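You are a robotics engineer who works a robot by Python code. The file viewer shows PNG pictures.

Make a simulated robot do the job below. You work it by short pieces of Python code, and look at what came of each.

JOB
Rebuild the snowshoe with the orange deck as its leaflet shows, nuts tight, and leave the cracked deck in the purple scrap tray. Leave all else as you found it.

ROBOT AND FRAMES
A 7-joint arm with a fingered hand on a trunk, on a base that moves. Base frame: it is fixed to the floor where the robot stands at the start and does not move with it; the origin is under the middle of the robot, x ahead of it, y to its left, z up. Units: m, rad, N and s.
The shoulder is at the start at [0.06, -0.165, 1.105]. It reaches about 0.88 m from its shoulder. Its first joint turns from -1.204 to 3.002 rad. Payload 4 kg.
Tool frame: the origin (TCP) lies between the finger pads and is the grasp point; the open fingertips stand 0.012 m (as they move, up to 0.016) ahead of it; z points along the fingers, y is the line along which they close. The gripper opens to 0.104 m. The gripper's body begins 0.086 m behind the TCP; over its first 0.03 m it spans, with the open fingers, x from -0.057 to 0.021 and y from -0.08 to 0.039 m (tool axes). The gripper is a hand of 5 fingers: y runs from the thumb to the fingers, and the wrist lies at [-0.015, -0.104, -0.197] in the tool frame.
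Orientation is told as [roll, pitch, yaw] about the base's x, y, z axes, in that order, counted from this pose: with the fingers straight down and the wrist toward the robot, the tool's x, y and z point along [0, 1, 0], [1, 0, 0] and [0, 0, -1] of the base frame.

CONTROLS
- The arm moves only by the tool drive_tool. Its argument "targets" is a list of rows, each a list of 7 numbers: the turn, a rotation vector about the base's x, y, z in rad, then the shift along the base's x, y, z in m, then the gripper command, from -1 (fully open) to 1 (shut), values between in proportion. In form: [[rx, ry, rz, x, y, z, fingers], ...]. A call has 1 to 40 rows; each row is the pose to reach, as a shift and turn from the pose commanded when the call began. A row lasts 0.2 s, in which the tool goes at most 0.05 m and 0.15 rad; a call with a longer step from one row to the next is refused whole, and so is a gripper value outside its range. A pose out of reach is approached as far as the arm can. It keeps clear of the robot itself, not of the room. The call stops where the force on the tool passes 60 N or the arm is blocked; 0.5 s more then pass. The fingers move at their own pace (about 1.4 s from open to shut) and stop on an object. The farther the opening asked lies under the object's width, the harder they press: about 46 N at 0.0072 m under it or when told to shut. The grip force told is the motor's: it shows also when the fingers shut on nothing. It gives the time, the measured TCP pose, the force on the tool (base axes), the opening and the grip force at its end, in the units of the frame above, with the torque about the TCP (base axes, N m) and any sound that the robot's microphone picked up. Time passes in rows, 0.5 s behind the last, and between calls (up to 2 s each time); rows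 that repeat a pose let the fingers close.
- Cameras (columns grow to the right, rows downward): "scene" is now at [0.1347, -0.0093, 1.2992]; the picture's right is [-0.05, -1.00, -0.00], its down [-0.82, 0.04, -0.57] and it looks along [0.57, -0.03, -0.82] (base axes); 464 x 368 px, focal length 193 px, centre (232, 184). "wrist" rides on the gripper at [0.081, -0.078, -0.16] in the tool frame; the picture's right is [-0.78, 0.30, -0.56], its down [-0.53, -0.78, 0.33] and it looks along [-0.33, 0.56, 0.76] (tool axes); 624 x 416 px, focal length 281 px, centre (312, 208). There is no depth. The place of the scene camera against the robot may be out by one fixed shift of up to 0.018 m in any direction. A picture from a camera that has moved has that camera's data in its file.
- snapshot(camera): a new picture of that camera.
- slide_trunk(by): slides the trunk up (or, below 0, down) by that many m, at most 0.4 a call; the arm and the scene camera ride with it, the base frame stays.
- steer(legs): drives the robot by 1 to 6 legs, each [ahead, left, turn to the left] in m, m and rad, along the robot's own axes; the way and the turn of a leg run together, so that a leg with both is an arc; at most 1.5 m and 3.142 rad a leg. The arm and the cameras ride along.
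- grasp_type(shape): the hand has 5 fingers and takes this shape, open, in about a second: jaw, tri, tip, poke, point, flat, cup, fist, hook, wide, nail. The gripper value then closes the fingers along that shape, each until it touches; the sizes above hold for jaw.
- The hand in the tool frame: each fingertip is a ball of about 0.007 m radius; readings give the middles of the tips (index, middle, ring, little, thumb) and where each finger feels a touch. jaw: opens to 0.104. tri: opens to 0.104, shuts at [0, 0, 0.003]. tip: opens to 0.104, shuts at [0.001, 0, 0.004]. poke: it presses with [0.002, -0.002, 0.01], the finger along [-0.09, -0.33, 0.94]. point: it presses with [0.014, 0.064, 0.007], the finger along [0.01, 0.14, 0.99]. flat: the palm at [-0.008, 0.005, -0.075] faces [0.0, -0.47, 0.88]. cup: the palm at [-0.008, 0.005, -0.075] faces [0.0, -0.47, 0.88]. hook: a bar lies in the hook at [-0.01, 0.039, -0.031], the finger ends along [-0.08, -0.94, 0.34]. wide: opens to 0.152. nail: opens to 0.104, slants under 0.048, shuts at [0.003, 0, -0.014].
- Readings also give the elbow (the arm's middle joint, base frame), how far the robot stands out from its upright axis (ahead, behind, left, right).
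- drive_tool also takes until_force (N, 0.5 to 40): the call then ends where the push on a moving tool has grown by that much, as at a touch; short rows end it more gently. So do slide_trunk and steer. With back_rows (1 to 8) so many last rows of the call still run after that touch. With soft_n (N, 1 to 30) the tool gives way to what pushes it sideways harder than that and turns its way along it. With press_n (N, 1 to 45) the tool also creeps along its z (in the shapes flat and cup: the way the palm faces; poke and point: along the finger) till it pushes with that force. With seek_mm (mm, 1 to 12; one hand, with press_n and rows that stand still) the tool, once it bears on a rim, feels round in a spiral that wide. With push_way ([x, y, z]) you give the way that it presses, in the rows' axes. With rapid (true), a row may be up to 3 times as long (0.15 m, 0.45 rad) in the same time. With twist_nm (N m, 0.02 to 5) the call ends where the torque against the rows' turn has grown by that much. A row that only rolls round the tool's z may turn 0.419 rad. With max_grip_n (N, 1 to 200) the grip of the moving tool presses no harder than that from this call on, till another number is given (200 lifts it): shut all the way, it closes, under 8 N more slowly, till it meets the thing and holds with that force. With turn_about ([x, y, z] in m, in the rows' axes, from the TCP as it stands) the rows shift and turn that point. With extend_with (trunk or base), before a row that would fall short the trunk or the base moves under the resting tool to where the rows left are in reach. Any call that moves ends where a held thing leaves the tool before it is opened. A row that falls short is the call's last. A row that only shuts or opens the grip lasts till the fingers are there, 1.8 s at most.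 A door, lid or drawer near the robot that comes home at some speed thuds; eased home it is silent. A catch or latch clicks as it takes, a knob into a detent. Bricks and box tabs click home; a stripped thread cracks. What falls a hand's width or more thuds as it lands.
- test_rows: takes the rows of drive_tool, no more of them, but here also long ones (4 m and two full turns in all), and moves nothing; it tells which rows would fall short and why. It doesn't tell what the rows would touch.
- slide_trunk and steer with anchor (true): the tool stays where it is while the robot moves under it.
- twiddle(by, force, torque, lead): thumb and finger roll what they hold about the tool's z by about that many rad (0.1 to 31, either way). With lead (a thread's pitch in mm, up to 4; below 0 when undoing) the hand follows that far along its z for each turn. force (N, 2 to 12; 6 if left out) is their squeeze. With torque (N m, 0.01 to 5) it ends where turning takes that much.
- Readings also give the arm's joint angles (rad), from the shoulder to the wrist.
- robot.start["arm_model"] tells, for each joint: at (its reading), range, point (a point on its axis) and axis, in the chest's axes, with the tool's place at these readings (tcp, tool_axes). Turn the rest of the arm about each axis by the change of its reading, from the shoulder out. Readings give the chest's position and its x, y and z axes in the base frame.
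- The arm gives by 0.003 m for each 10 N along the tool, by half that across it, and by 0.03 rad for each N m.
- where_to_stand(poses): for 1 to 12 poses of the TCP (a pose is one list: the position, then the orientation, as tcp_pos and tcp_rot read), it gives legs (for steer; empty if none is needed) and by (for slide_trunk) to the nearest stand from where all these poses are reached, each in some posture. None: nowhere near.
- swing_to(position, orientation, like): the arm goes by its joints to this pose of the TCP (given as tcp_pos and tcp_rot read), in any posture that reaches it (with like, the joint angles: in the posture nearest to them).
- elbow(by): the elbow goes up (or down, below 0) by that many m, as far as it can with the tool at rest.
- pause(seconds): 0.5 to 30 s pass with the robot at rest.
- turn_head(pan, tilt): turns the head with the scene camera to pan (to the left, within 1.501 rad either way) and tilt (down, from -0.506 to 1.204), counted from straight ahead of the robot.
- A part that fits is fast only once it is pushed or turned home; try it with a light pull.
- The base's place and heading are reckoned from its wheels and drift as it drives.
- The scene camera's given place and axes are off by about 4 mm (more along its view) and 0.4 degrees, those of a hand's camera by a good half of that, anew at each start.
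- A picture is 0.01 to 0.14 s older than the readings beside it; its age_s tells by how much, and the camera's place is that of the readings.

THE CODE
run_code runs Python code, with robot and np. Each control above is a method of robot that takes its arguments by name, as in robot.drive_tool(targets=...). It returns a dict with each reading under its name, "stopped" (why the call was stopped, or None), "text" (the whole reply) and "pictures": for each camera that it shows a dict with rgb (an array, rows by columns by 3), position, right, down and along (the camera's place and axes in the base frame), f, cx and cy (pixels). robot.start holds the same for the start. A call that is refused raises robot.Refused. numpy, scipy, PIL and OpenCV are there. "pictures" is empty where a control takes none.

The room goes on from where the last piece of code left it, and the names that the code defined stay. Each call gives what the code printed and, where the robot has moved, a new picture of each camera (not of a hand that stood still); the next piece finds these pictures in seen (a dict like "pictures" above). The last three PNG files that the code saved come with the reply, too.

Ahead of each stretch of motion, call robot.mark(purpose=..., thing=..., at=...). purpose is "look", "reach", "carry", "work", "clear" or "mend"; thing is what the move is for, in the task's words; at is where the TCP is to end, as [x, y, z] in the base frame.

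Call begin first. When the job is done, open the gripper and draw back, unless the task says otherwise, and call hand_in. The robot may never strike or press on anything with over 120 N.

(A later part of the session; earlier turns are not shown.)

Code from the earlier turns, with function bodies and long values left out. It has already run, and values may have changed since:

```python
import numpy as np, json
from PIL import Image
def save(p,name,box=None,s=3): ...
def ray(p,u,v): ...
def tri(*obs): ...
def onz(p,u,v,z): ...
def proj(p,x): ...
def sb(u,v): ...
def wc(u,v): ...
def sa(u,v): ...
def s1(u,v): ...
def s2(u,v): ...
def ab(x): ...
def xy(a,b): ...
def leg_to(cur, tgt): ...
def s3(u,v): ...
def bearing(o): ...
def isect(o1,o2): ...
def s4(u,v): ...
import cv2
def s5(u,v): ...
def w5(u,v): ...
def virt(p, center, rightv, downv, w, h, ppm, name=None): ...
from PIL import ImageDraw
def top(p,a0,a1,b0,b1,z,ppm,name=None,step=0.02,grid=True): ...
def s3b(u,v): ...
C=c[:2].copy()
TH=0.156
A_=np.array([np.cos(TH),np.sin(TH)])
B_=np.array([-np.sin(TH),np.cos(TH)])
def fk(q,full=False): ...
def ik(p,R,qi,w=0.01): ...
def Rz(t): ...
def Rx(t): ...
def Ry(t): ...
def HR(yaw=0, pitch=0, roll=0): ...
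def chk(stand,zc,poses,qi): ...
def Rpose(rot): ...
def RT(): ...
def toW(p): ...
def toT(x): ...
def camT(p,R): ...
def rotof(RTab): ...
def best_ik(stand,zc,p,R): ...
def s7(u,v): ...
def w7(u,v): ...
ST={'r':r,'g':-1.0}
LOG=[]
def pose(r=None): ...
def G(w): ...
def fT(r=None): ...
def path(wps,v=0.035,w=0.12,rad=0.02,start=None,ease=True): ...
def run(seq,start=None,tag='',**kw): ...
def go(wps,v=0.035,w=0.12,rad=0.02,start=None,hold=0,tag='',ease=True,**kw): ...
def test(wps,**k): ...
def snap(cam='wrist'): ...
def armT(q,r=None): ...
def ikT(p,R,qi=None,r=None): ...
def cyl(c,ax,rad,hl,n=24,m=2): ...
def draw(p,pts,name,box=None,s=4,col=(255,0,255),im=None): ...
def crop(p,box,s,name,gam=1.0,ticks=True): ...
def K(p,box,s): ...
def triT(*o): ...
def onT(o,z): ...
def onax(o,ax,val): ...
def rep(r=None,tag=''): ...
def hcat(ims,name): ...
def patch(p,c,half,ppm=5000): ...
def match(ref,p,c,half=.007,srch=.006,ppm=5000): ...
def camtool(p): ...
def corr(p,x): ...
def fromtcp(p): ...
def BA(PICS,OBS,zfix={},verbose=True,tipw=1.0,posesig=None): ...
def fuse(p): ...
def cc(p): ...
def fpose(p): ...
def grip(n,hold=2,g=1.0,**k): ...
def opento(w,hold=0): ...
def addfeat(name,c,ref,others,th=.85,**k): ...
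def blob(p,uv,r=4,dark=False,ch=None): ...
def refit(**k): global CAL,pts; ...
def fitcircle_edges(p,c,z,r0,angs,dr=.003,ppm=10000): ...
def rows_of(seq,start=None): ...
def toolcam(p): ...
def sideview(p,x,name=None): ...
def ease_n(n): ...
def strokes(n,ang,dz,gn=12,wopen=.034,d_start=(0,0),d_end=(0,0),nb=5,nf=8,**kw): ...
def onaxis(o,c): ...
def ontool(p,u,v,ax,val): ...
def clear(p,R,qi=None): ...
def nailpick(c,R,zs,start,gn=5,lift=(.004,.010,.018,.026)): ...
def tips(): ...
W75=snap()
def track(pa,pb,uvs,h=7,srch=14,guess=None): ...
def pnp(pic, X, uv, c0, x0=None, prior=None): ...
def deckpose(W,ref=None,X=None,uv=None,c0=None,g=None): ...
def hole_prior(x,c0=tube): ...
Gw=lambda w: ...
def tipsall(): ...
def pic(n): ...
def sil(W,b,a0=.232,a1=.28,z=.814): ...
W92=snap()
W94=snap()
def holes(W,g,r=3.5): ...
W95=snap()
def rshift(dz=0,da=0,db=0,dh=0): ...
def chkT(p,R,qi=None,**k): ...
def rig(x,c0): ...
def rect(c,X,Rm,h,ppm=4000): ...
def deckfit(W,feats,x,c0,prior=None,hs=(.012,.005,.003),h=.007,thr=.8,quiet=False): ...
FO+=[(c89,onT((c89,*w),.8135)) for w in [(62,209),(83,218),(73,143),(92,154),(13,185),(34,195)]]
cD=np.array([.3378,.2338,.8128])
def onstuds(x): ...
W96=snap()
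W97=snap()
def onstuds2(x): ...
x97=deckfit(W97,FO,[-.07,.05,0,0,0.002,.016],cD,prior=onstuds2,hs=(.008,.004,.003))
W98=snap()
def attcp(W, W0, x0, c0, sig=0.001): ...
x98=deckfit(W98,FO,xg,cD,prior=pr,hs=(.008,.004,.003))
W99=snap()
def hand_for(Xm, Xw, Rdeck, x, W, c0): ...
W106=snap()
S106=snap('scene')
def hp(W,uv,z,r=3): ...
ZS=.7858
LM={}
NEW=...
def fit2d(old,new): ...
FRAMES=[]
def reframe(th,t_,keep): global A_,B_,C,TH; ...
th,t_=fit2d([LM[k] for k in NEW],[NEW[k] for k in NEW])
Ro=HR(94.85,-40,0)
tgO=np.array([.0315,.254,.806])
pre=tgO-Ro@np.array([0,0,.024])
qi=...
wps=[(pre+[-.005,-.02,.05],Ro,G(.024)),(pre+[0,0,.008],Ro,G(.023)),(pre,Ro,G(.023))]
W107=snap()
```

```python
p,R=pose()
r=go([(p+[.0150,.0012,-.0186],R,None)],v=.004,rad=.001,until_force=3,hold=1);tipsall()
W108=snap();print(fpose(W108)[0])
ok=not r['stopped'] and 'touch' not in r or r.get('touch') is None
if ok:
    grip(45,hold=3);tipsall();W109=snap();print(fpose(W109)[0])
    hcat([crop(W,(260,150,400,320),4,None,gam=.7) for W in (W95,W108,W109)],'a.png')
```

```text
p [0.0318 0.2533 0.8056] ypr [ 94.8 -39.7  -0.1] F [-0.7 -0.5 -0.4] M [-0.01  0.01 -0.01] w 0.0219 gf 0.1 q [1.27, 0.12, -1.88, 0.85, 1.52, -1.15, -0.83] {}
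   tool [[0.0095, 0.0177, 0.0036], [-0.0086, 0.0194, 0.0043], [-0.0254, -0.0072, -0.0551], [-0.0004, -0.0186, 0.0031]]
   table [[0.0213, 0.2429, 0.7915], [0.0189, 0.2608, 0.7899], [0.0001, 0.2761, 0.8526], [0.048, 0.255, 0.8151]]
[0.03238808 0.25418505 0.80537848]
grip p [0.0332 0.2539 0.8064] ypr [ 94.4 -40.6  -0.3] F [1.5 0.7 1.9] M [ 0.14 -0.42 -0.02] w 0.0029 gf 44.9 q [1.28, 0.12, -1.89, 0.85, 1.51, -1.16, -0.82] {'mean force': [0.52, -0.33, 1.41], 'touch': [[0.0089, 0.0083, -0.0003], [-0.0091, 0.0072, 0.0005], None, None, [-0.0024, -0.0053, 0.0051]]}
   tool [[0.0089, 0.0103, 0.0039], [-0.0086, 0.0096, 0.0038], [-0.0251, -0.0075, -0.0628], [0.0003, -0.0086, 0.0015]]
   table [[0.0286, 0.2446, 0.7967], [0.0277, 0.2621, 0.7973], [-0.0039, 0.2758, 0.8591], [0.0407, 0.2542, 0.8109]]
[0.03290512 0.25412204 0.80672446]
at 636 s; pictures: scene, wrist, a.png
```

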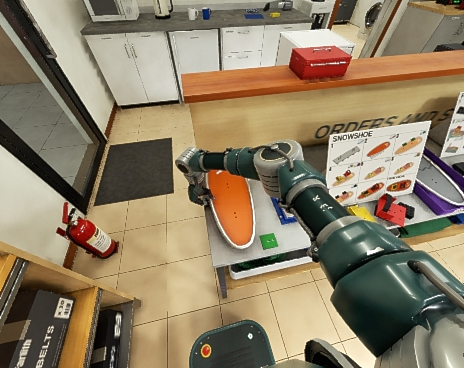

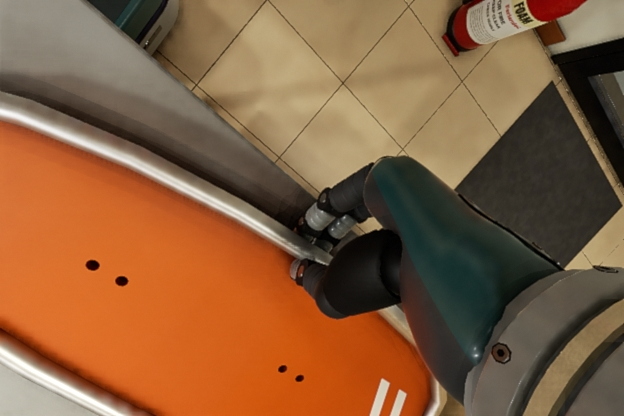

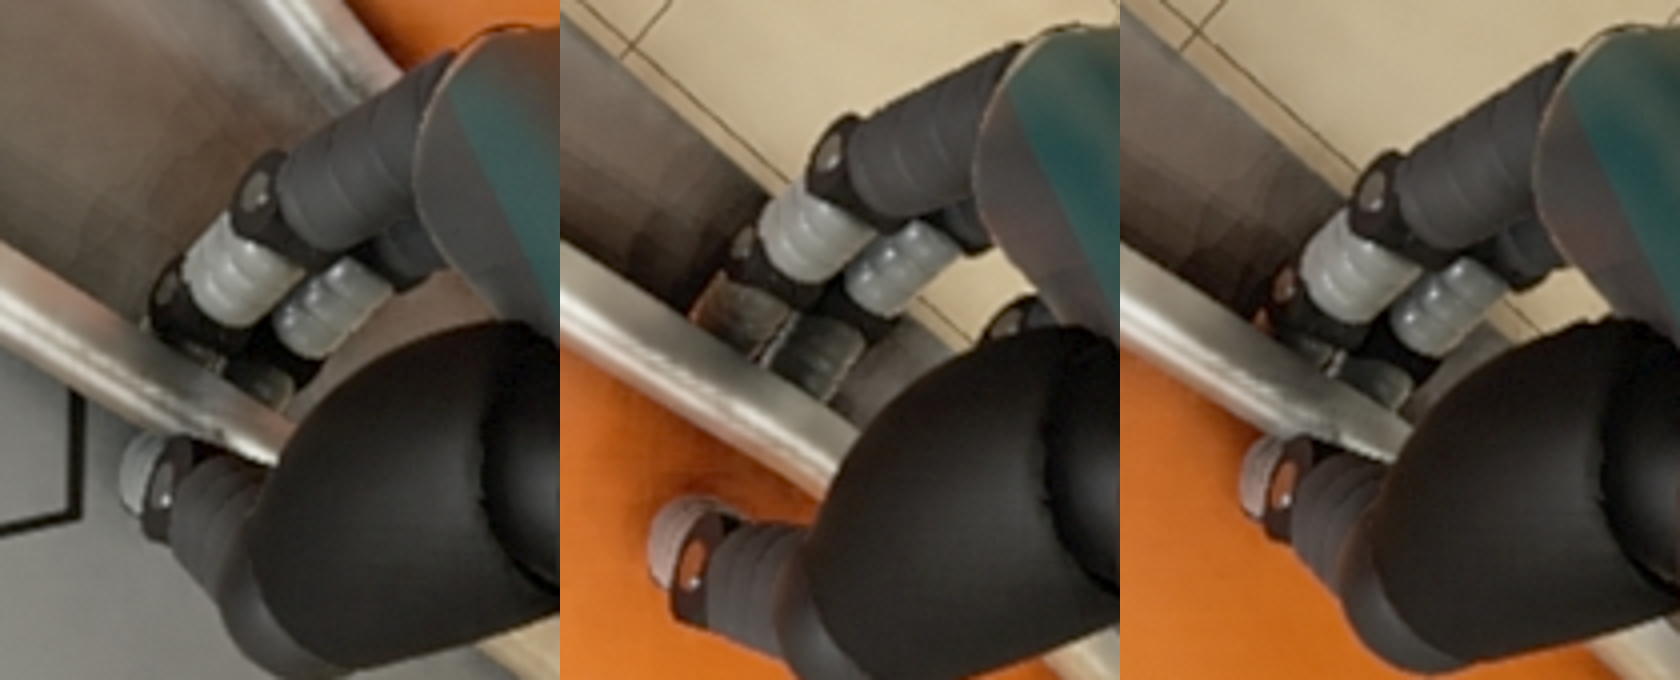

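```python
c107=cc(W107)
HN=np.array([hp(W107,proj(c107,toW(LM[k])),.8046,5) for k in ('o_hp','o_hs','o_ts','o_tp')])
FN=[(c107,h_) for h_ in HN]+[(c107,onT((c107,*w),.8046)) for w in [(366,380),(382.5,390)]]
c94=cc(W94)
cN=HN[1:3].mean(0);print(cN,[f_[1] for f_ in FN[4:]])
robot.mark(purpose='carry',thing='orange deck',at=toW([.264,.251,.825]).tolist())
p,R=pose()
r=go([(p+[.002,0,.010],HR(94.85,-53,0),None),(p+[.004,0,.022],HR(94.85,-65,0),None),(p+[.004,0,.045],HR(94.85,-66,0),None),(p+[.004,0,.075],HR(94.85,-66,0),None)],v=.005,w=.04,rad=.004,hold=3);tipsall()
W110=snap();S110=snap('scene');print(fpose(W110)[0])
crop(W110,(0,0,624,416),2,'a.png',gam=.8);crop(S110,(160,120,340,290),5,'b.png')
```

```text
[0.11175 0.23555 0.8046 ] [array([0.0784, 0.3894, 0.8046]), array([0.0785, 0.4135, 0.8046])]
 p [0.0369 0.2538 0.8798] ypr [ 96.1 -65.3   1.1] F [ 0.1 -0.8 -3.8] M [ 0.01  0.19 -0.01] w 0.0046 gf 45.5 q [1.23, -0.04, -1.66, 0.76, 1.04, -1.64, -0.75] {'mean force': [-0.21, 0.08, -2.55], 'touch': [[0.0092, 0.0043, 0.0014], [-0.0098, 0.0041, 0.0006], None, None, [0.0011, -0.0036, -0.0037]]}
   tool [[0.0087, 0.0069, 0.0027], [-0.0089, 0.0076, 0.0017], [-0.0247, -0.0054, -0.0651], [0.0012, -0.0068, 0.0006]]
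   table [[0.0373, 0.2451, 0.8725], [0.0345, 0.2625, 0.8721], [-0.0219, 0.2736, 0.9117], [0.0404, 0.253, 0.8857]]
[0.03655979 0.25389283 0.88071469]
at 641 s; pictures: scene, wrist, a.png, b.png
```

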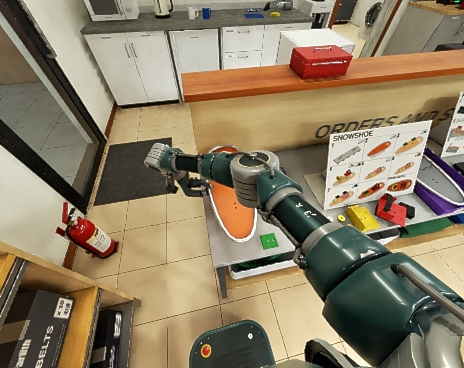

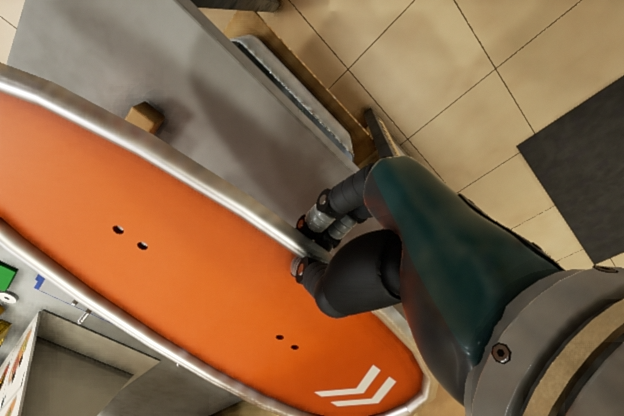

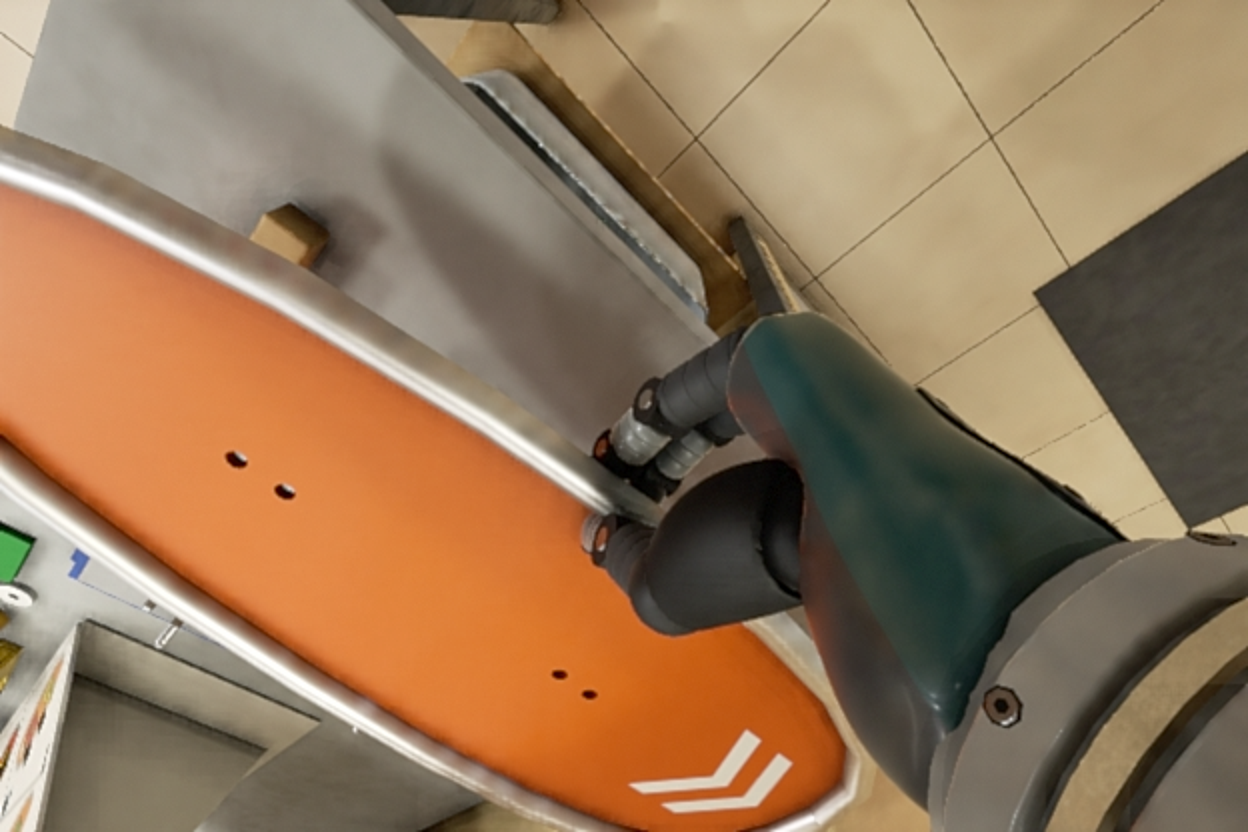

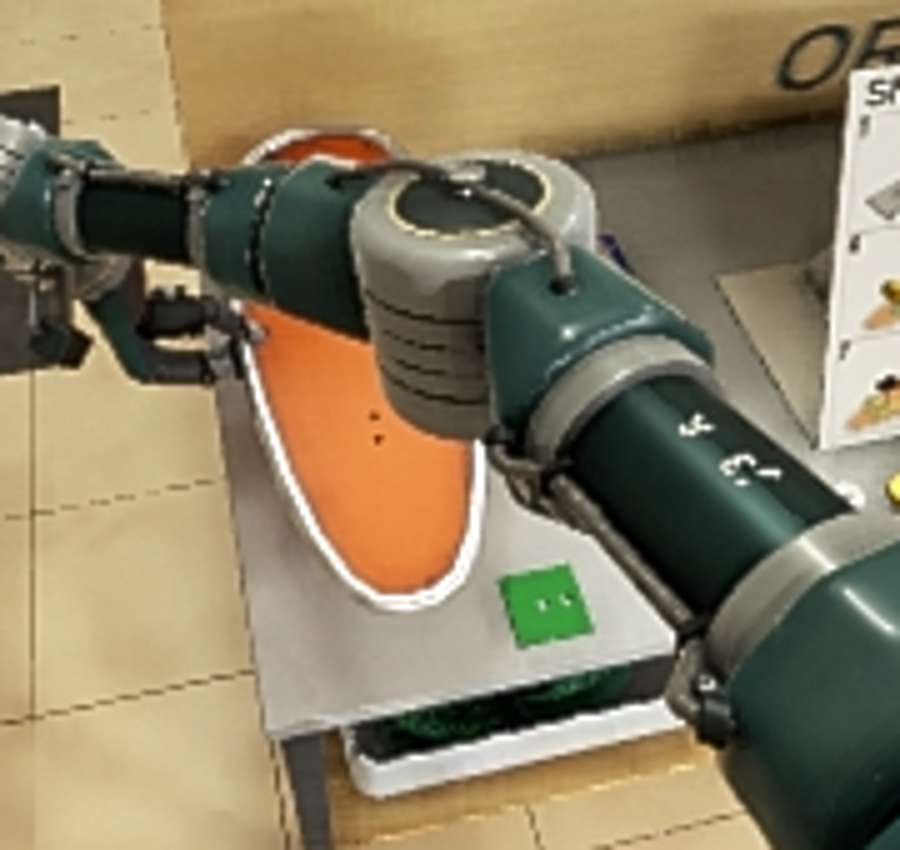

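```python
def holec(W,uv,r=8,mode='orange'):
    a=np.asarray(W['rgb']).astype(float);u,v=uv
    for it in range(3):
        U,V=np.meshgrid(np.arange(int(u)-r-2,int(u)+r+3),np.arange(int(v)-r-2,int(v)+r+3));d=np.hypot(U+.5-u,V+.5-v);px=a[V,U]
        s=px[...,0]-px[...,2] if mode=='orange' else px.mean(2)
        bg=np.median(s[(d>r-1)&(d<r+1)]);w=np.clip((bg-s)/bg*2.5-.6,0,1)*(d<r-.5)
        u,v=((U+.5)*w).sum()/w.sum(),((V+.5)*w).sum()/w.sum()
    return np.array([u,v])
# canonical deck: holes on the y axis
HM=np.array([[0,-.083,0],[0,-.065,0],[0,.065,0],[0,.083,0]])
for W,z in [(W107,.8046),(W108,.8046),(W94,.8046),(W92,.8046)]:
    c=cc(W);hs=[]
    for k in range(4):
        uv=proj(c,toW(HN[k]))
        try: hs.append(onT((c,*holec(W,uv,9 if k<2 else 7)),z))
        except Exception as e: hs.append(np.zeros(3))
    hs=np.array(hs);print(hs[:,:2].tolist(),np.linalg.norm(np.diff(hs,axis=0),axis=1).round(4))
hcat([top(cc(W98),.06,.16,.28,.45,.8046,5000,step=.01),top(cc(W96),.06,.16,.28,.45,.8046,5000,step=.01),top(cc(W75),.288,.388,.28,.45,.8135,5000,step=.01)],'t.png')
crop(W110,(20,260,200,380),7,'a.png')
```

```text
[[0.1107, 0.1522], [0.1109, 0.1702], [0.1128, 0.3007], [0.113, 0.3189]] [0.018  0.1305 0.0182]
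[[0.1099, 0.1518], [0.1101, 0.1697], [0.112, 0.3001], [0.1123, 0.3182]] [0.0179 0.1304 0.0181]
[[0.1107, 0.1534], [0.1109, 0.1714], [0.112, 0.302], [0.1123, 0.3202]] [0.018  0.1306 0.0182]
[[0.1124, 0.1517], [0.1126, 0.1697], [0.1194, 0.2996], [0.1232, 0.318]] [0.018  0.1301 0.0188]
at 641 s; pictures: t.png, a.png
```

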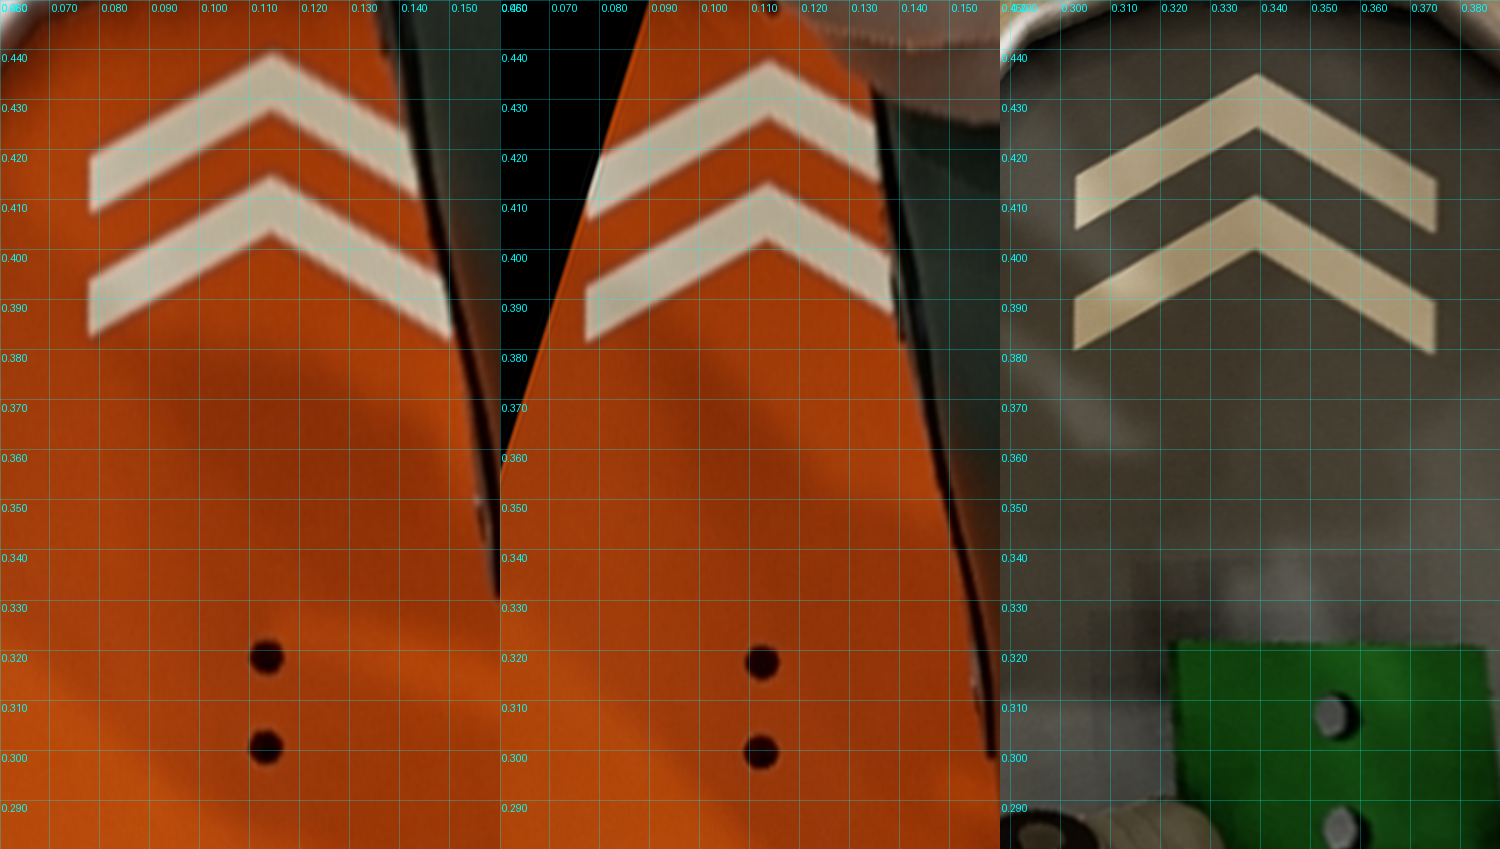

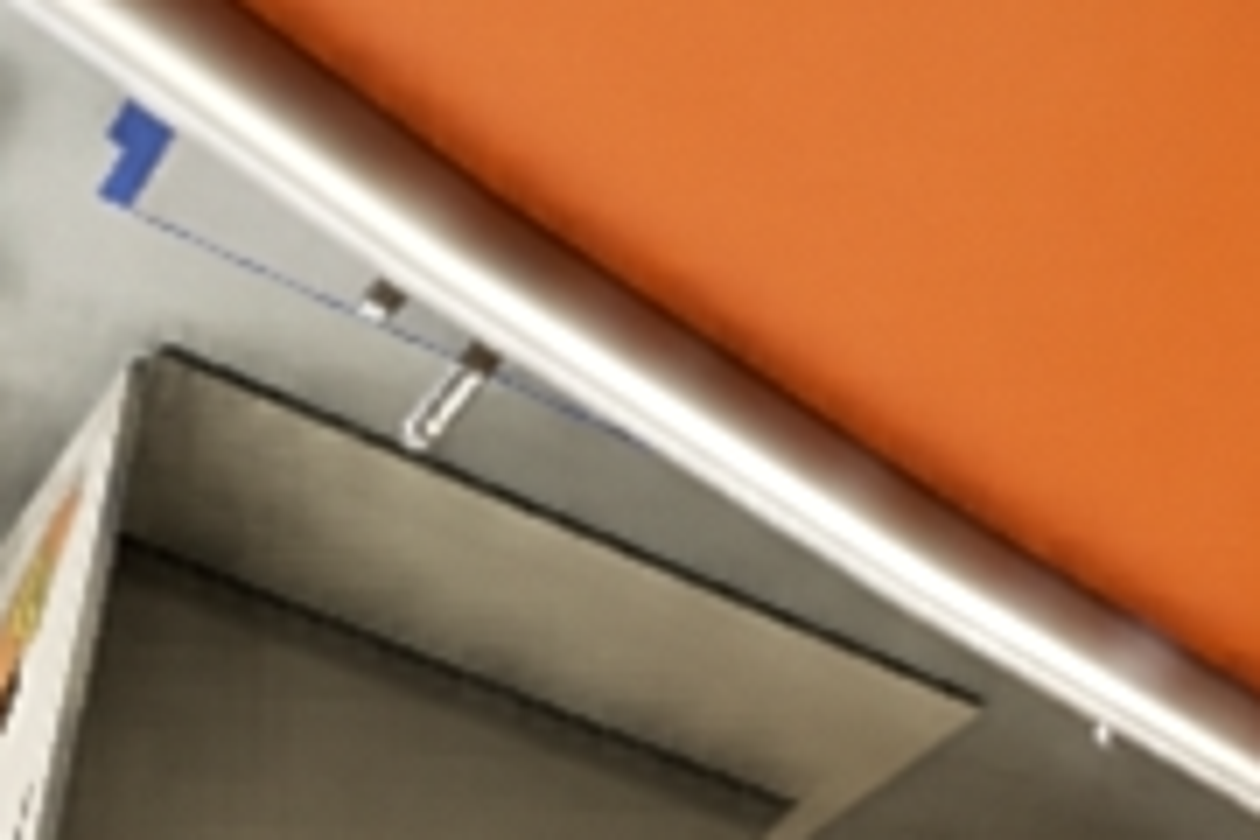

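```python
PPM=4000
def canon():
    S=4;im=Image.new('L',(int(.16*PPM*S),int(.36*PPM*S)),60);d=ImageDraw.Draw(im)
    P=lambda x,y:((x+.08)*PPM*S,(.24-y)*PPM*S)
    for o in (0,.024):
        d.polygon([P(-.036,.146+o),P(0,.1665+o),P(.036,.146+o),P(.036,.157+o),P(0,.1775+o),P(-.036,.157+o)],fill=220)
    return cv2.GaussianBlur(np.asarray(im.resize((im.width//S,im.height//S),Image.BOX)),(0,0),2)
CAN=canon()
CHV=np.array([[x,y+o,0] for o in (0,.024) for x,y in [(-.034,.1525),(0,.172),(.034,.1525)]])
def deckC(W,x,mode='orange',useh=(0,1,2,3),hs=(.008,.003,.002),prior=None,quiet=False):
    """x: rotvec, position of the point midway between the stud holes (plate top)"""
    c=cc(W);x=np.array(x,float);Z=np.zeros(3)
    for s in hs:
        f,Rm=rig(x,Z);X=[];UV=[]
        for Xi in CHV:
            uv=proj(c,toW(f(Xi)))
            if not(7<uv[0]<617 and 7<uv[1]<409): continue
            h=.010;u0,v0=int(round((Xi[0]+.08-h)*PPM)),int(round((.24-Xi[1]-h)*PPM));T=CAN[v0:v0+int(2*h*PPM),u0:u0+int(2*h*PPM)]
            M=Rz(TH)@Rm;I=virt(c,toW(f(Xi)),M[:,0],-M[:,1],2*(h+s)+1e-9,2*(h+s)+1e-9,PPM)[...,1].copy()
            res=cv2.matchTemplate(I,T,cv2.TM_CCOEFF_NORMED);_,mx,_,loc=cv2.minMaxLoc(res)
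            if mx<.75: continue
            d=(np.array(loc)-(np.array(res.shape[::-1])-1)/2)/PPM
            X.append(Xi);UV.append(proj(c,toW(f(Xi+[d[0],-d[1],0]))))
        for k in useh:
            uv=proj(c,toW(f(HM[k])))
            if not(12<uv[0]<612 and 12<uv[1]<404): continue
            w=holec(W,uv,9 if k<2 else 7,mode)
            if np.all(np.isfinite(w)): X+= [HM[k]]*2;UV+=[w]*2
        x,e=pnp(W,np.array(X),np.array(UV),Z,x0=x,prior=prior)
    f,Rm=rig(x,Z)
    if not quiet:
        p,R=fpose(W)
        print('rot',np.degrees(x[:3]).round(2),'heel',f(HM[1]).round(4),'toe',f(HM[2]).round(4),'res',round(e,2),len(X),'TCP in deck',(Rm.T@(p-x[3:])).round(4))
    return x
def guess(W,uvh,uvt,dist):
    pass
print('grey W97');g97=deckC(W97,np.r_[x97[:3]+[0,0,-.0105],rig(x97,cD)[0](cD)],'grey',useh=(0,3))
print('grey W98');g98=deckC(W98,np.r_[x98[:3]+[0,0,-.0105],rig(x98,cD)[0](cD)],'grey')
c=cc(W110)
x0=np.r_[0,0,-.015,.1115,.2355,.88]
X=np.r_[HM,CHV[[0,3]]];UV=[(118,230),(142.5,246),(279.5,337.5),(294.5,347),(375,369),(391,381)]
x0,e=pnp(W110,X,np.array(UV),np.zeros(3),x0=x0);n110=deckC(W110,x0)
kw=K(c,(20,260),7)
print('heel stud tip',onaxis(kw(415,440),[.3371,.1692]),onax(kw(415,440),0,.3371),onax(kw(480,362),0,.3371),'pin',onax(kw(372,315),0,.3367),'toe tip',onax(kw(1102,740),0,.3385))
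```

```text
grey W97
rot [-3.52  4.08 -0.5 ] heel [0.3366 0.1676 0.8341] toe [0.3374 0.2973 0.8261] res 0.24 10 TCP in deck [-0.0736  0.0106 -0.0008]
grey W98
rot [ 1.65  1.39 -1.1 ] heel [0.3361 0.1669 0.86  ] toe [0.3386 0.2968 0.8637] res 0.23 14 TCP in deck [-0.0734  0.0109 -0.0014]
rot [ 3.09 -3.2  -2.15] heel [0.109  0.1666 0.8807] toe [0.1136 0.2963 0.8878] res 0.23 14 TCP in deck [-0.0756  0.0195 -0.0004]
heel stud tip [0.3371 0.1683 0.8378] [0.3371 0.1683 0.8378] [0.3371 0.1685 0.8227] pin [0.3367 0.1505 0.8231] toe tip [0.3385 0.2974 0.8378]
at 641 s; pictures: none, as the robot has not moved
```

```python
Z3=np.zeros(3)
SM=np.array([.3380,.2330,0.]);RST=Rz(np.radians(-.45))
pT,RT_=hand_for(Z3,SM+[0,0,.858],RST@Ry(np.radians(-1.5)),n110,W110,Z3);print(pT)
wps=[([.12,.252,.885],None,None),(pT+[-.015,0,.02],RT_,None),(pT,RT_,None)]
test(wps,v=.02,w=.03)
r=go(wps,v=.02,w=.03,rad=.015,hold=2);tipsall()
W111=snap()
xg,pr=attcp(W111,W110,n110,Z3);n111=deckC(W111,xg)
crop(W111,(0,0,624,416),2,'a.png',gam=.8)
```

```text
[0.26256991 0.25309311 0.85557574]
every row is in reach
fingertips at the last pose, as now bent (base frame): [[0.631, -0.07, 0.849], [0.625, -0.053, 0.849], [0.568, -0.049, 0.888], [0.561, -0.039, 0.891], [0.632, -0.061, 0.862]]
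 p [0.2592 0.2534 0.8563] ypr [103.  -63.    7.3] F [-1.1 -0.9 -2.9] M [-0.01  0.2   0.03] w 0.004 gf 45.2 q [1.21, 0.49, -1.66, 1.1, 1.04, -1.51, -0.93] {'mean force': [-0.32, -0.03, -3.26], 'touch': [[0.0078, 0.004, 0.0011], [-0.0092, 0.0036, 0.0006], None, None, [-0.0002, -0.0032, -0.0044]]}
   tool [[0.0082, 0.0076, 0.0029], [-0.0094, 0.007, 0.003], [-0.0247, -0.0054, -0.0651], [-0.0001, -0.0062, 0.0015]]
   table [[0.2593, 0.2447, 0.8487], [0.2577, 0.2622, 0.8482], [0.2008, 0.2735, 0.889], [0.2632, 0.2542, 0.8611]]
rot [-1.53 -0.68  0.16] heel [0.3354 0.1699 0.8603] toe [0.3351 0.2999 0.8568] res 0.2 14 TCP in deck [-0.0755  0.019  -0.0008]
at 645 s; pictures: scene, wrist, a.png
```

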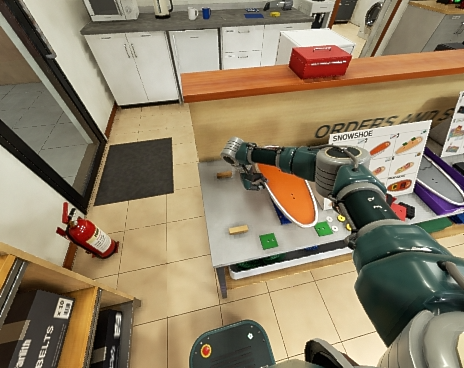

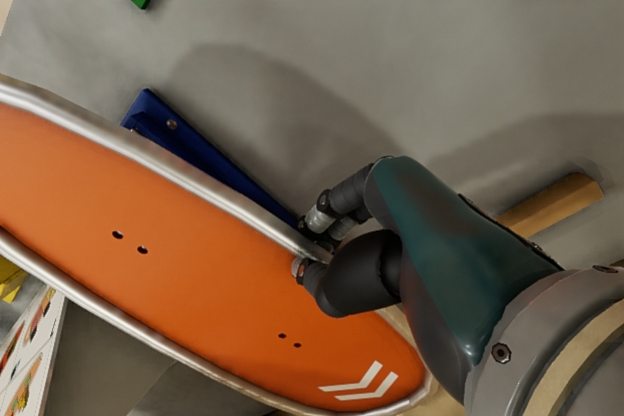

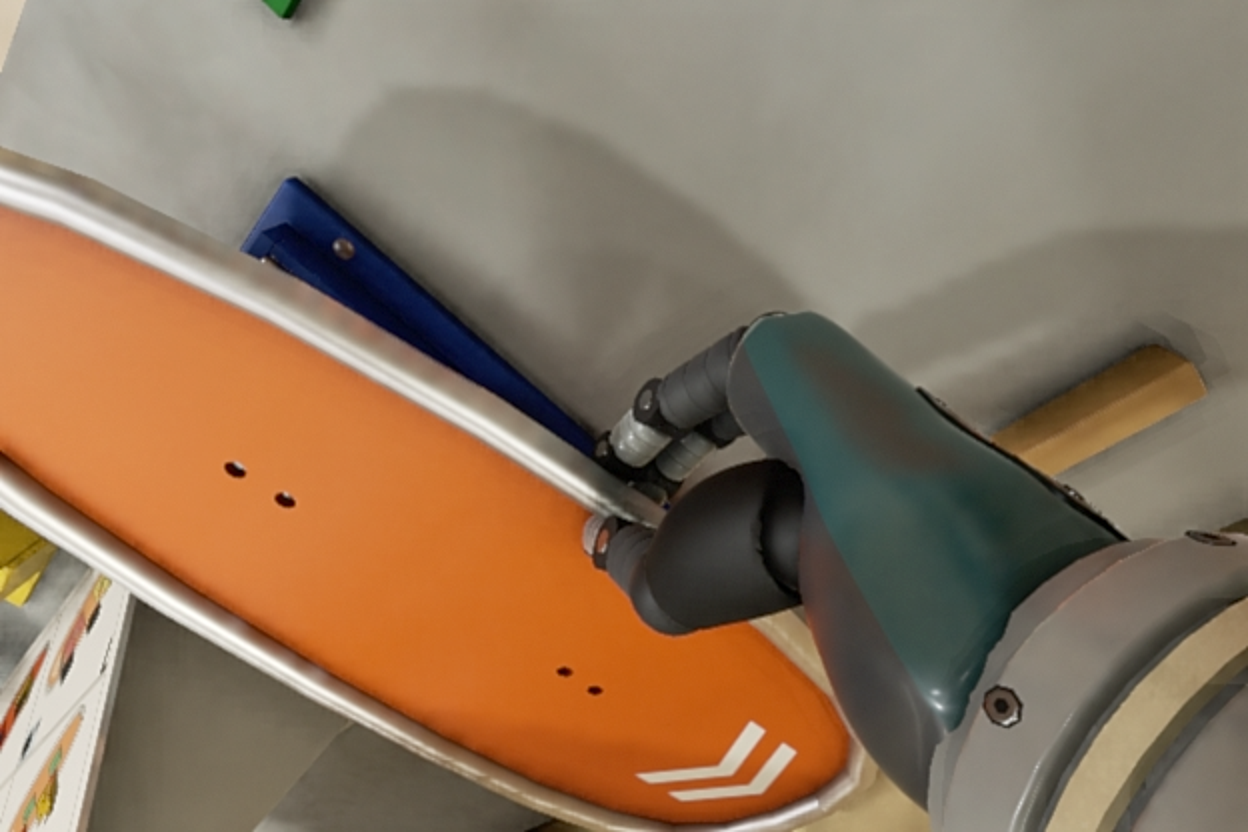

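```python
ims=[top(cc(W),.27,.31,.085,.2,.789,6000,step=.005) for W in (W96,W97,W98,W111,W106,W99)]
hcat(ims,'t.png')
```

```text
at 645 s; pictures: t.png
```

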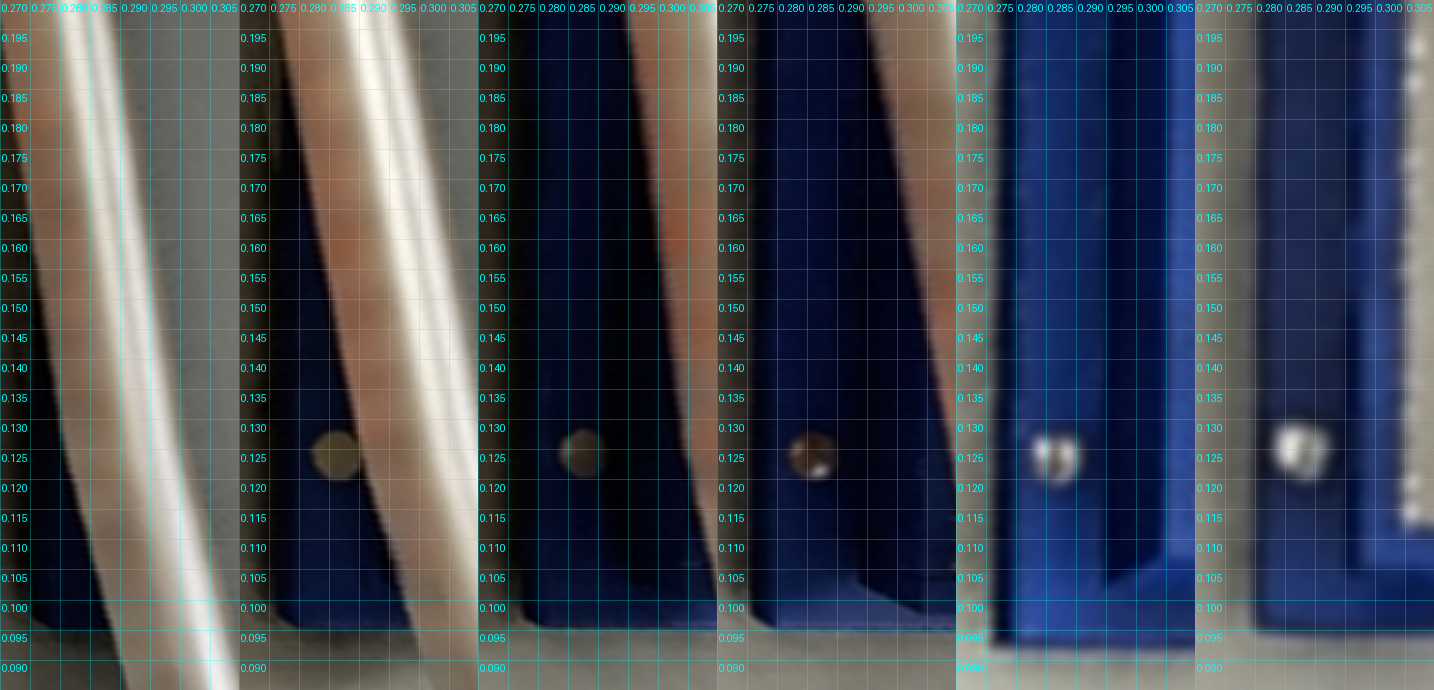

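```python
SM=np.array([.3377,.2330,0.]);RST=Rz(np.radians(-.55))
pT,RT_=hand_for(Z3,SM+[0,0,.8455],RST@Rx(np.radians(.4))@Ry(np.radians(-.5)),n111,W111,Z3)
st=fpose(W111);print(pT-st[0])
pT2=pT.copy();pT2[0]-=.0024   # the arm is still 3 mm short of its command in a
r=go([(pT2,RT_,None)],v=.002,w=.006,rad=.001,start=st,hold=3,until_force=3)
W112=snap()
xg,pr=attcp(W112,W111,n111,Z3);n112=deckC(W112,xg)
top(cc(W112),.27,.31,.085,.2,.789,6000,'t.png',step=.005)
```

```text
[ 0.00270934 -0.00090552 -0.01219533]
 p [0.2619 0.2522 0.8454] ypr [ 98.6 -63.1   3. ] F [-0.8 -0.4 -2. ] M [0.01 0.25 0.  ] w 0.004 gf 44.9 q [1.19, 0.5, -1.66, 1.1, 1.01, -1.47, -0.9] {'mean force': [0.07, -0.2, -2.85], 'touch': [[0.0083, 0.0042, 0.001], [-0.0103, 0.0043, 0.0008], None, None, [0.0002, -0.0041, -0.0045]]}
rot [ 0.24 -0.22 -0.7 ] heel [0.3366 0.1675 0.8455] toe [0.3382 0.2975 0.8461] res 0.22 14 TCP in deck [-0.0755  0.0189 -0.0009]
at 648 s; pictures: scene, wrist, t.png
```

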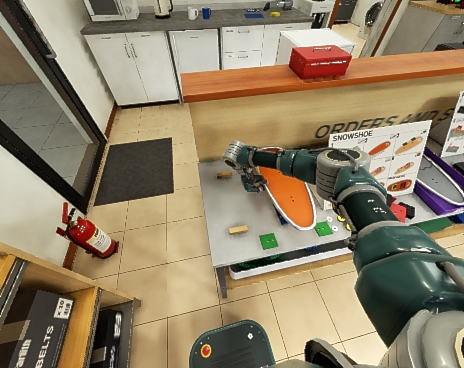

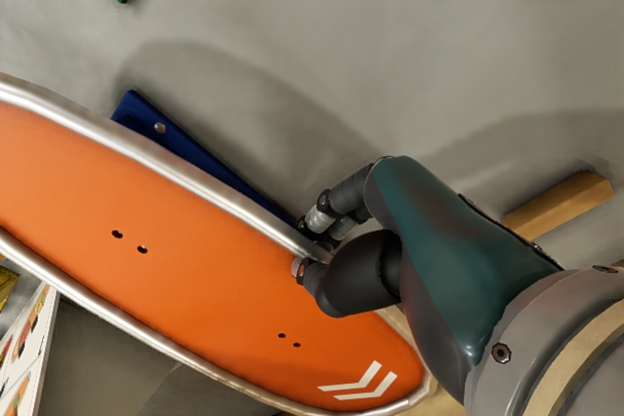

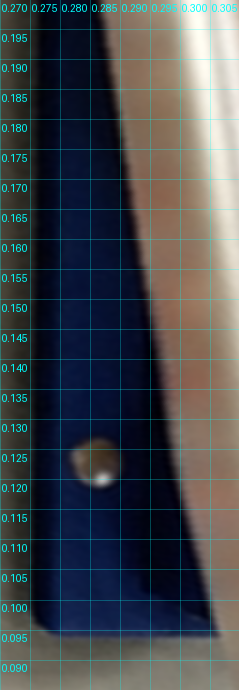

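```python
p,R=pose()
r=go([(p+[.0003,-.0005,-.003],R,None),(p+[.0003,-.0005,-.014],R,None)],v=.0016,rad=.001,hold=2,until_force=3)
W113=snap()
xg,pr=attcp(W113,W112,n112,Z3)
crop(W113,(80,200,330,380),5,'a.png',gam=.8)
n113=deckC(W113,xg,useh=(0,3))
```

```text
p [0.2626 0.2523 0.8308] ypr [ 98.6 -63.1   3. ] F [-0.5 -0.1 -3.1] M [-0.01  0.2   0.03] w 0.004 gf 44.9 q [1.17, 0.48, -1.66, 1.07, 1.0, -1.44, -0.91] {'mean force': [-0.41, 0.0, -2.23], 'touch': [[0.0075, 0.0034, 0.0005], [-0.0093, 0.0041, 0.0012], None, None, [-0.0003, -0.0044, -0.0024]]}
rot [-0.79 -0.11 -0.2 ] heel [0.3378 0.1676 0.833 ] toe [0.3383 0.2976 0.8312] res 0.24 10 TCP in deck [-0.0756  0.0191 -0.0009]
at 650 s; pictures: scene, wrist, a.png
```

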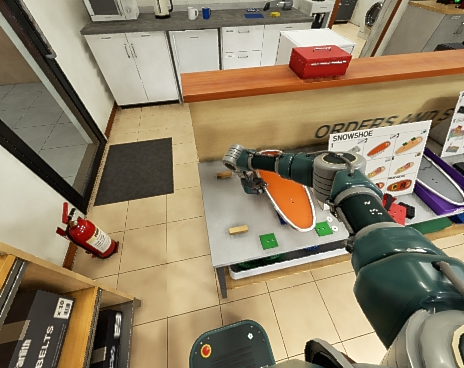

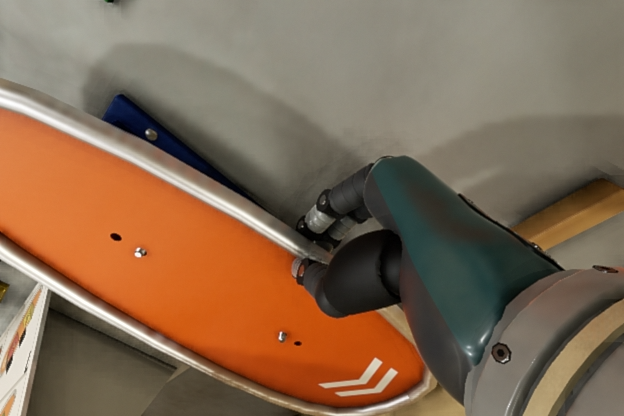

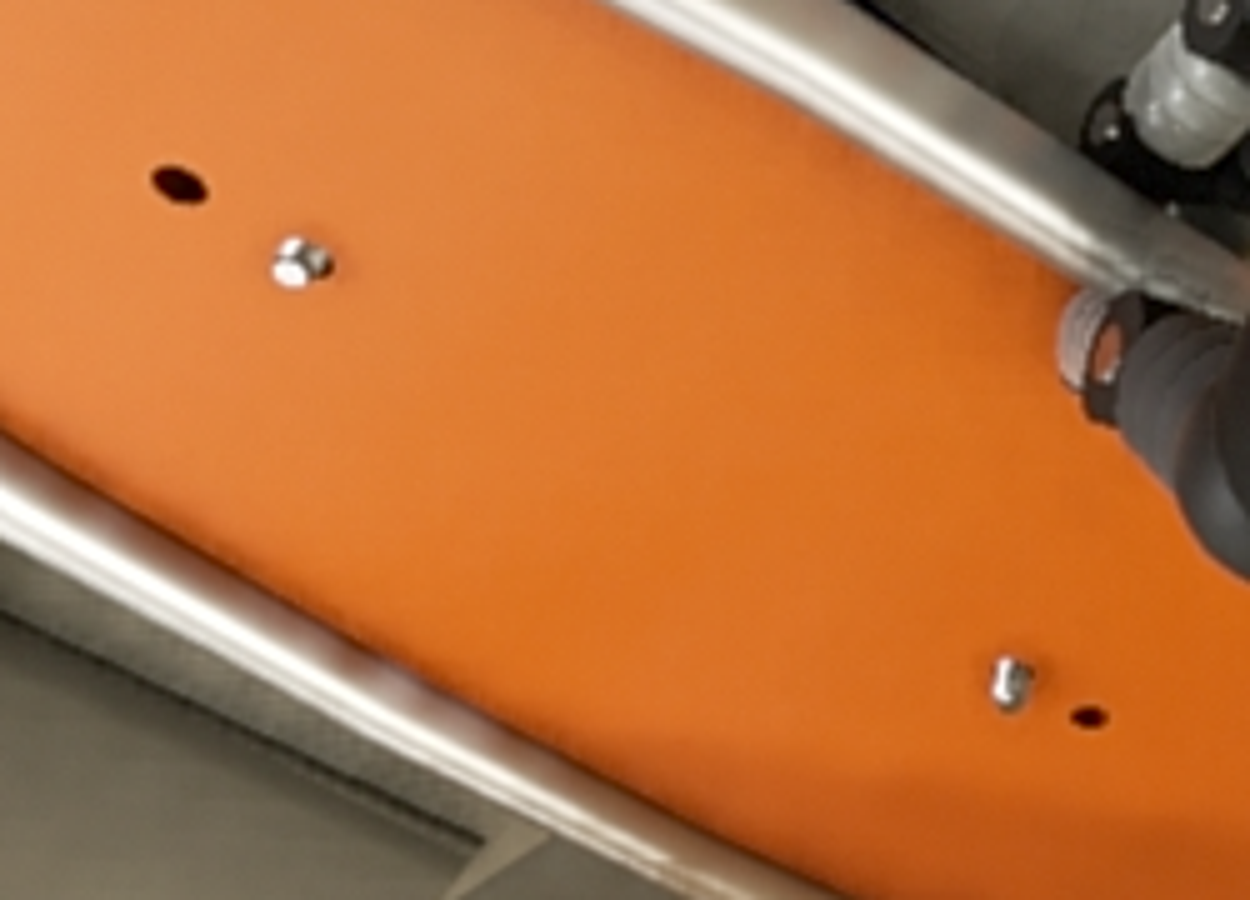

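```python
p,R=pose()
R2=Ry(np.radians(6))@Rx(np.radians(.5))@R
r=go([(p+[-.0003,0,-.009],Ry(np.radians(1.5))@Rx(np.radians(.5))@R,None),(p+[-.0012,0,-.018],R2,None)],v=.002,w=.02,rad=.001,hold=2,until_force=5);tipsall()
W114=snap()
xg,pr=attcp(W114,W113,n113,Z3);xg[:3]=[0,0,-.008]
crop(W114,(60,200,330,400),4.5,'a.png',gam=.8)
xg[3:]=[.338,.2328,.813];n114=deckC(W114,xg,useh=(),prior=lambda x:np.r_[(x[3:5]-[.338,.2328])/.001,(x[2]+.008)/.005])
```

```text
p [0.2607 0.2527 0.8124] ypr [ 95.9 -57.9   0. ] F [ 0.3 -0.9  0.5] M [ 0.08 -0.16  0.01] w 0.0038 gf 44.9 q [1.14, 0.5, -1.62, 1.06, 1.03, -1.36, -0.94] {'mean force': [0.86, -1.49, 0.1], 'touch': [[0.0083, 0.0044, -0.0001], [-0.009, 0.0037, 0.0016], None, None, [-0.0008, -0.0044, 0.0005]]}
   tool [[0.0077, 0.0058, 0.002], [-0.0094, 0.007, 0.003], [-0.0247, -0.0054, -0.0651], [-0.0012, -0.0065, 0.0007]]
   table [[0.2601, 0.2449, 0.8064], [0.2586, 0.262, 0.8049], [0.2062, 0.2719, 0.8516], [0.2646, 0.2543, 0.8175]]
rot [ 0.87  1.21 -0.36] heel [0.3363 0.168  0.8103] toe [0.3371 0.2979 0.8122] res 0.42 6 TCP in deck [-0.0762  0.0193 -0.0007]
at 653 s; pictures: scene, wrist, a.png
```

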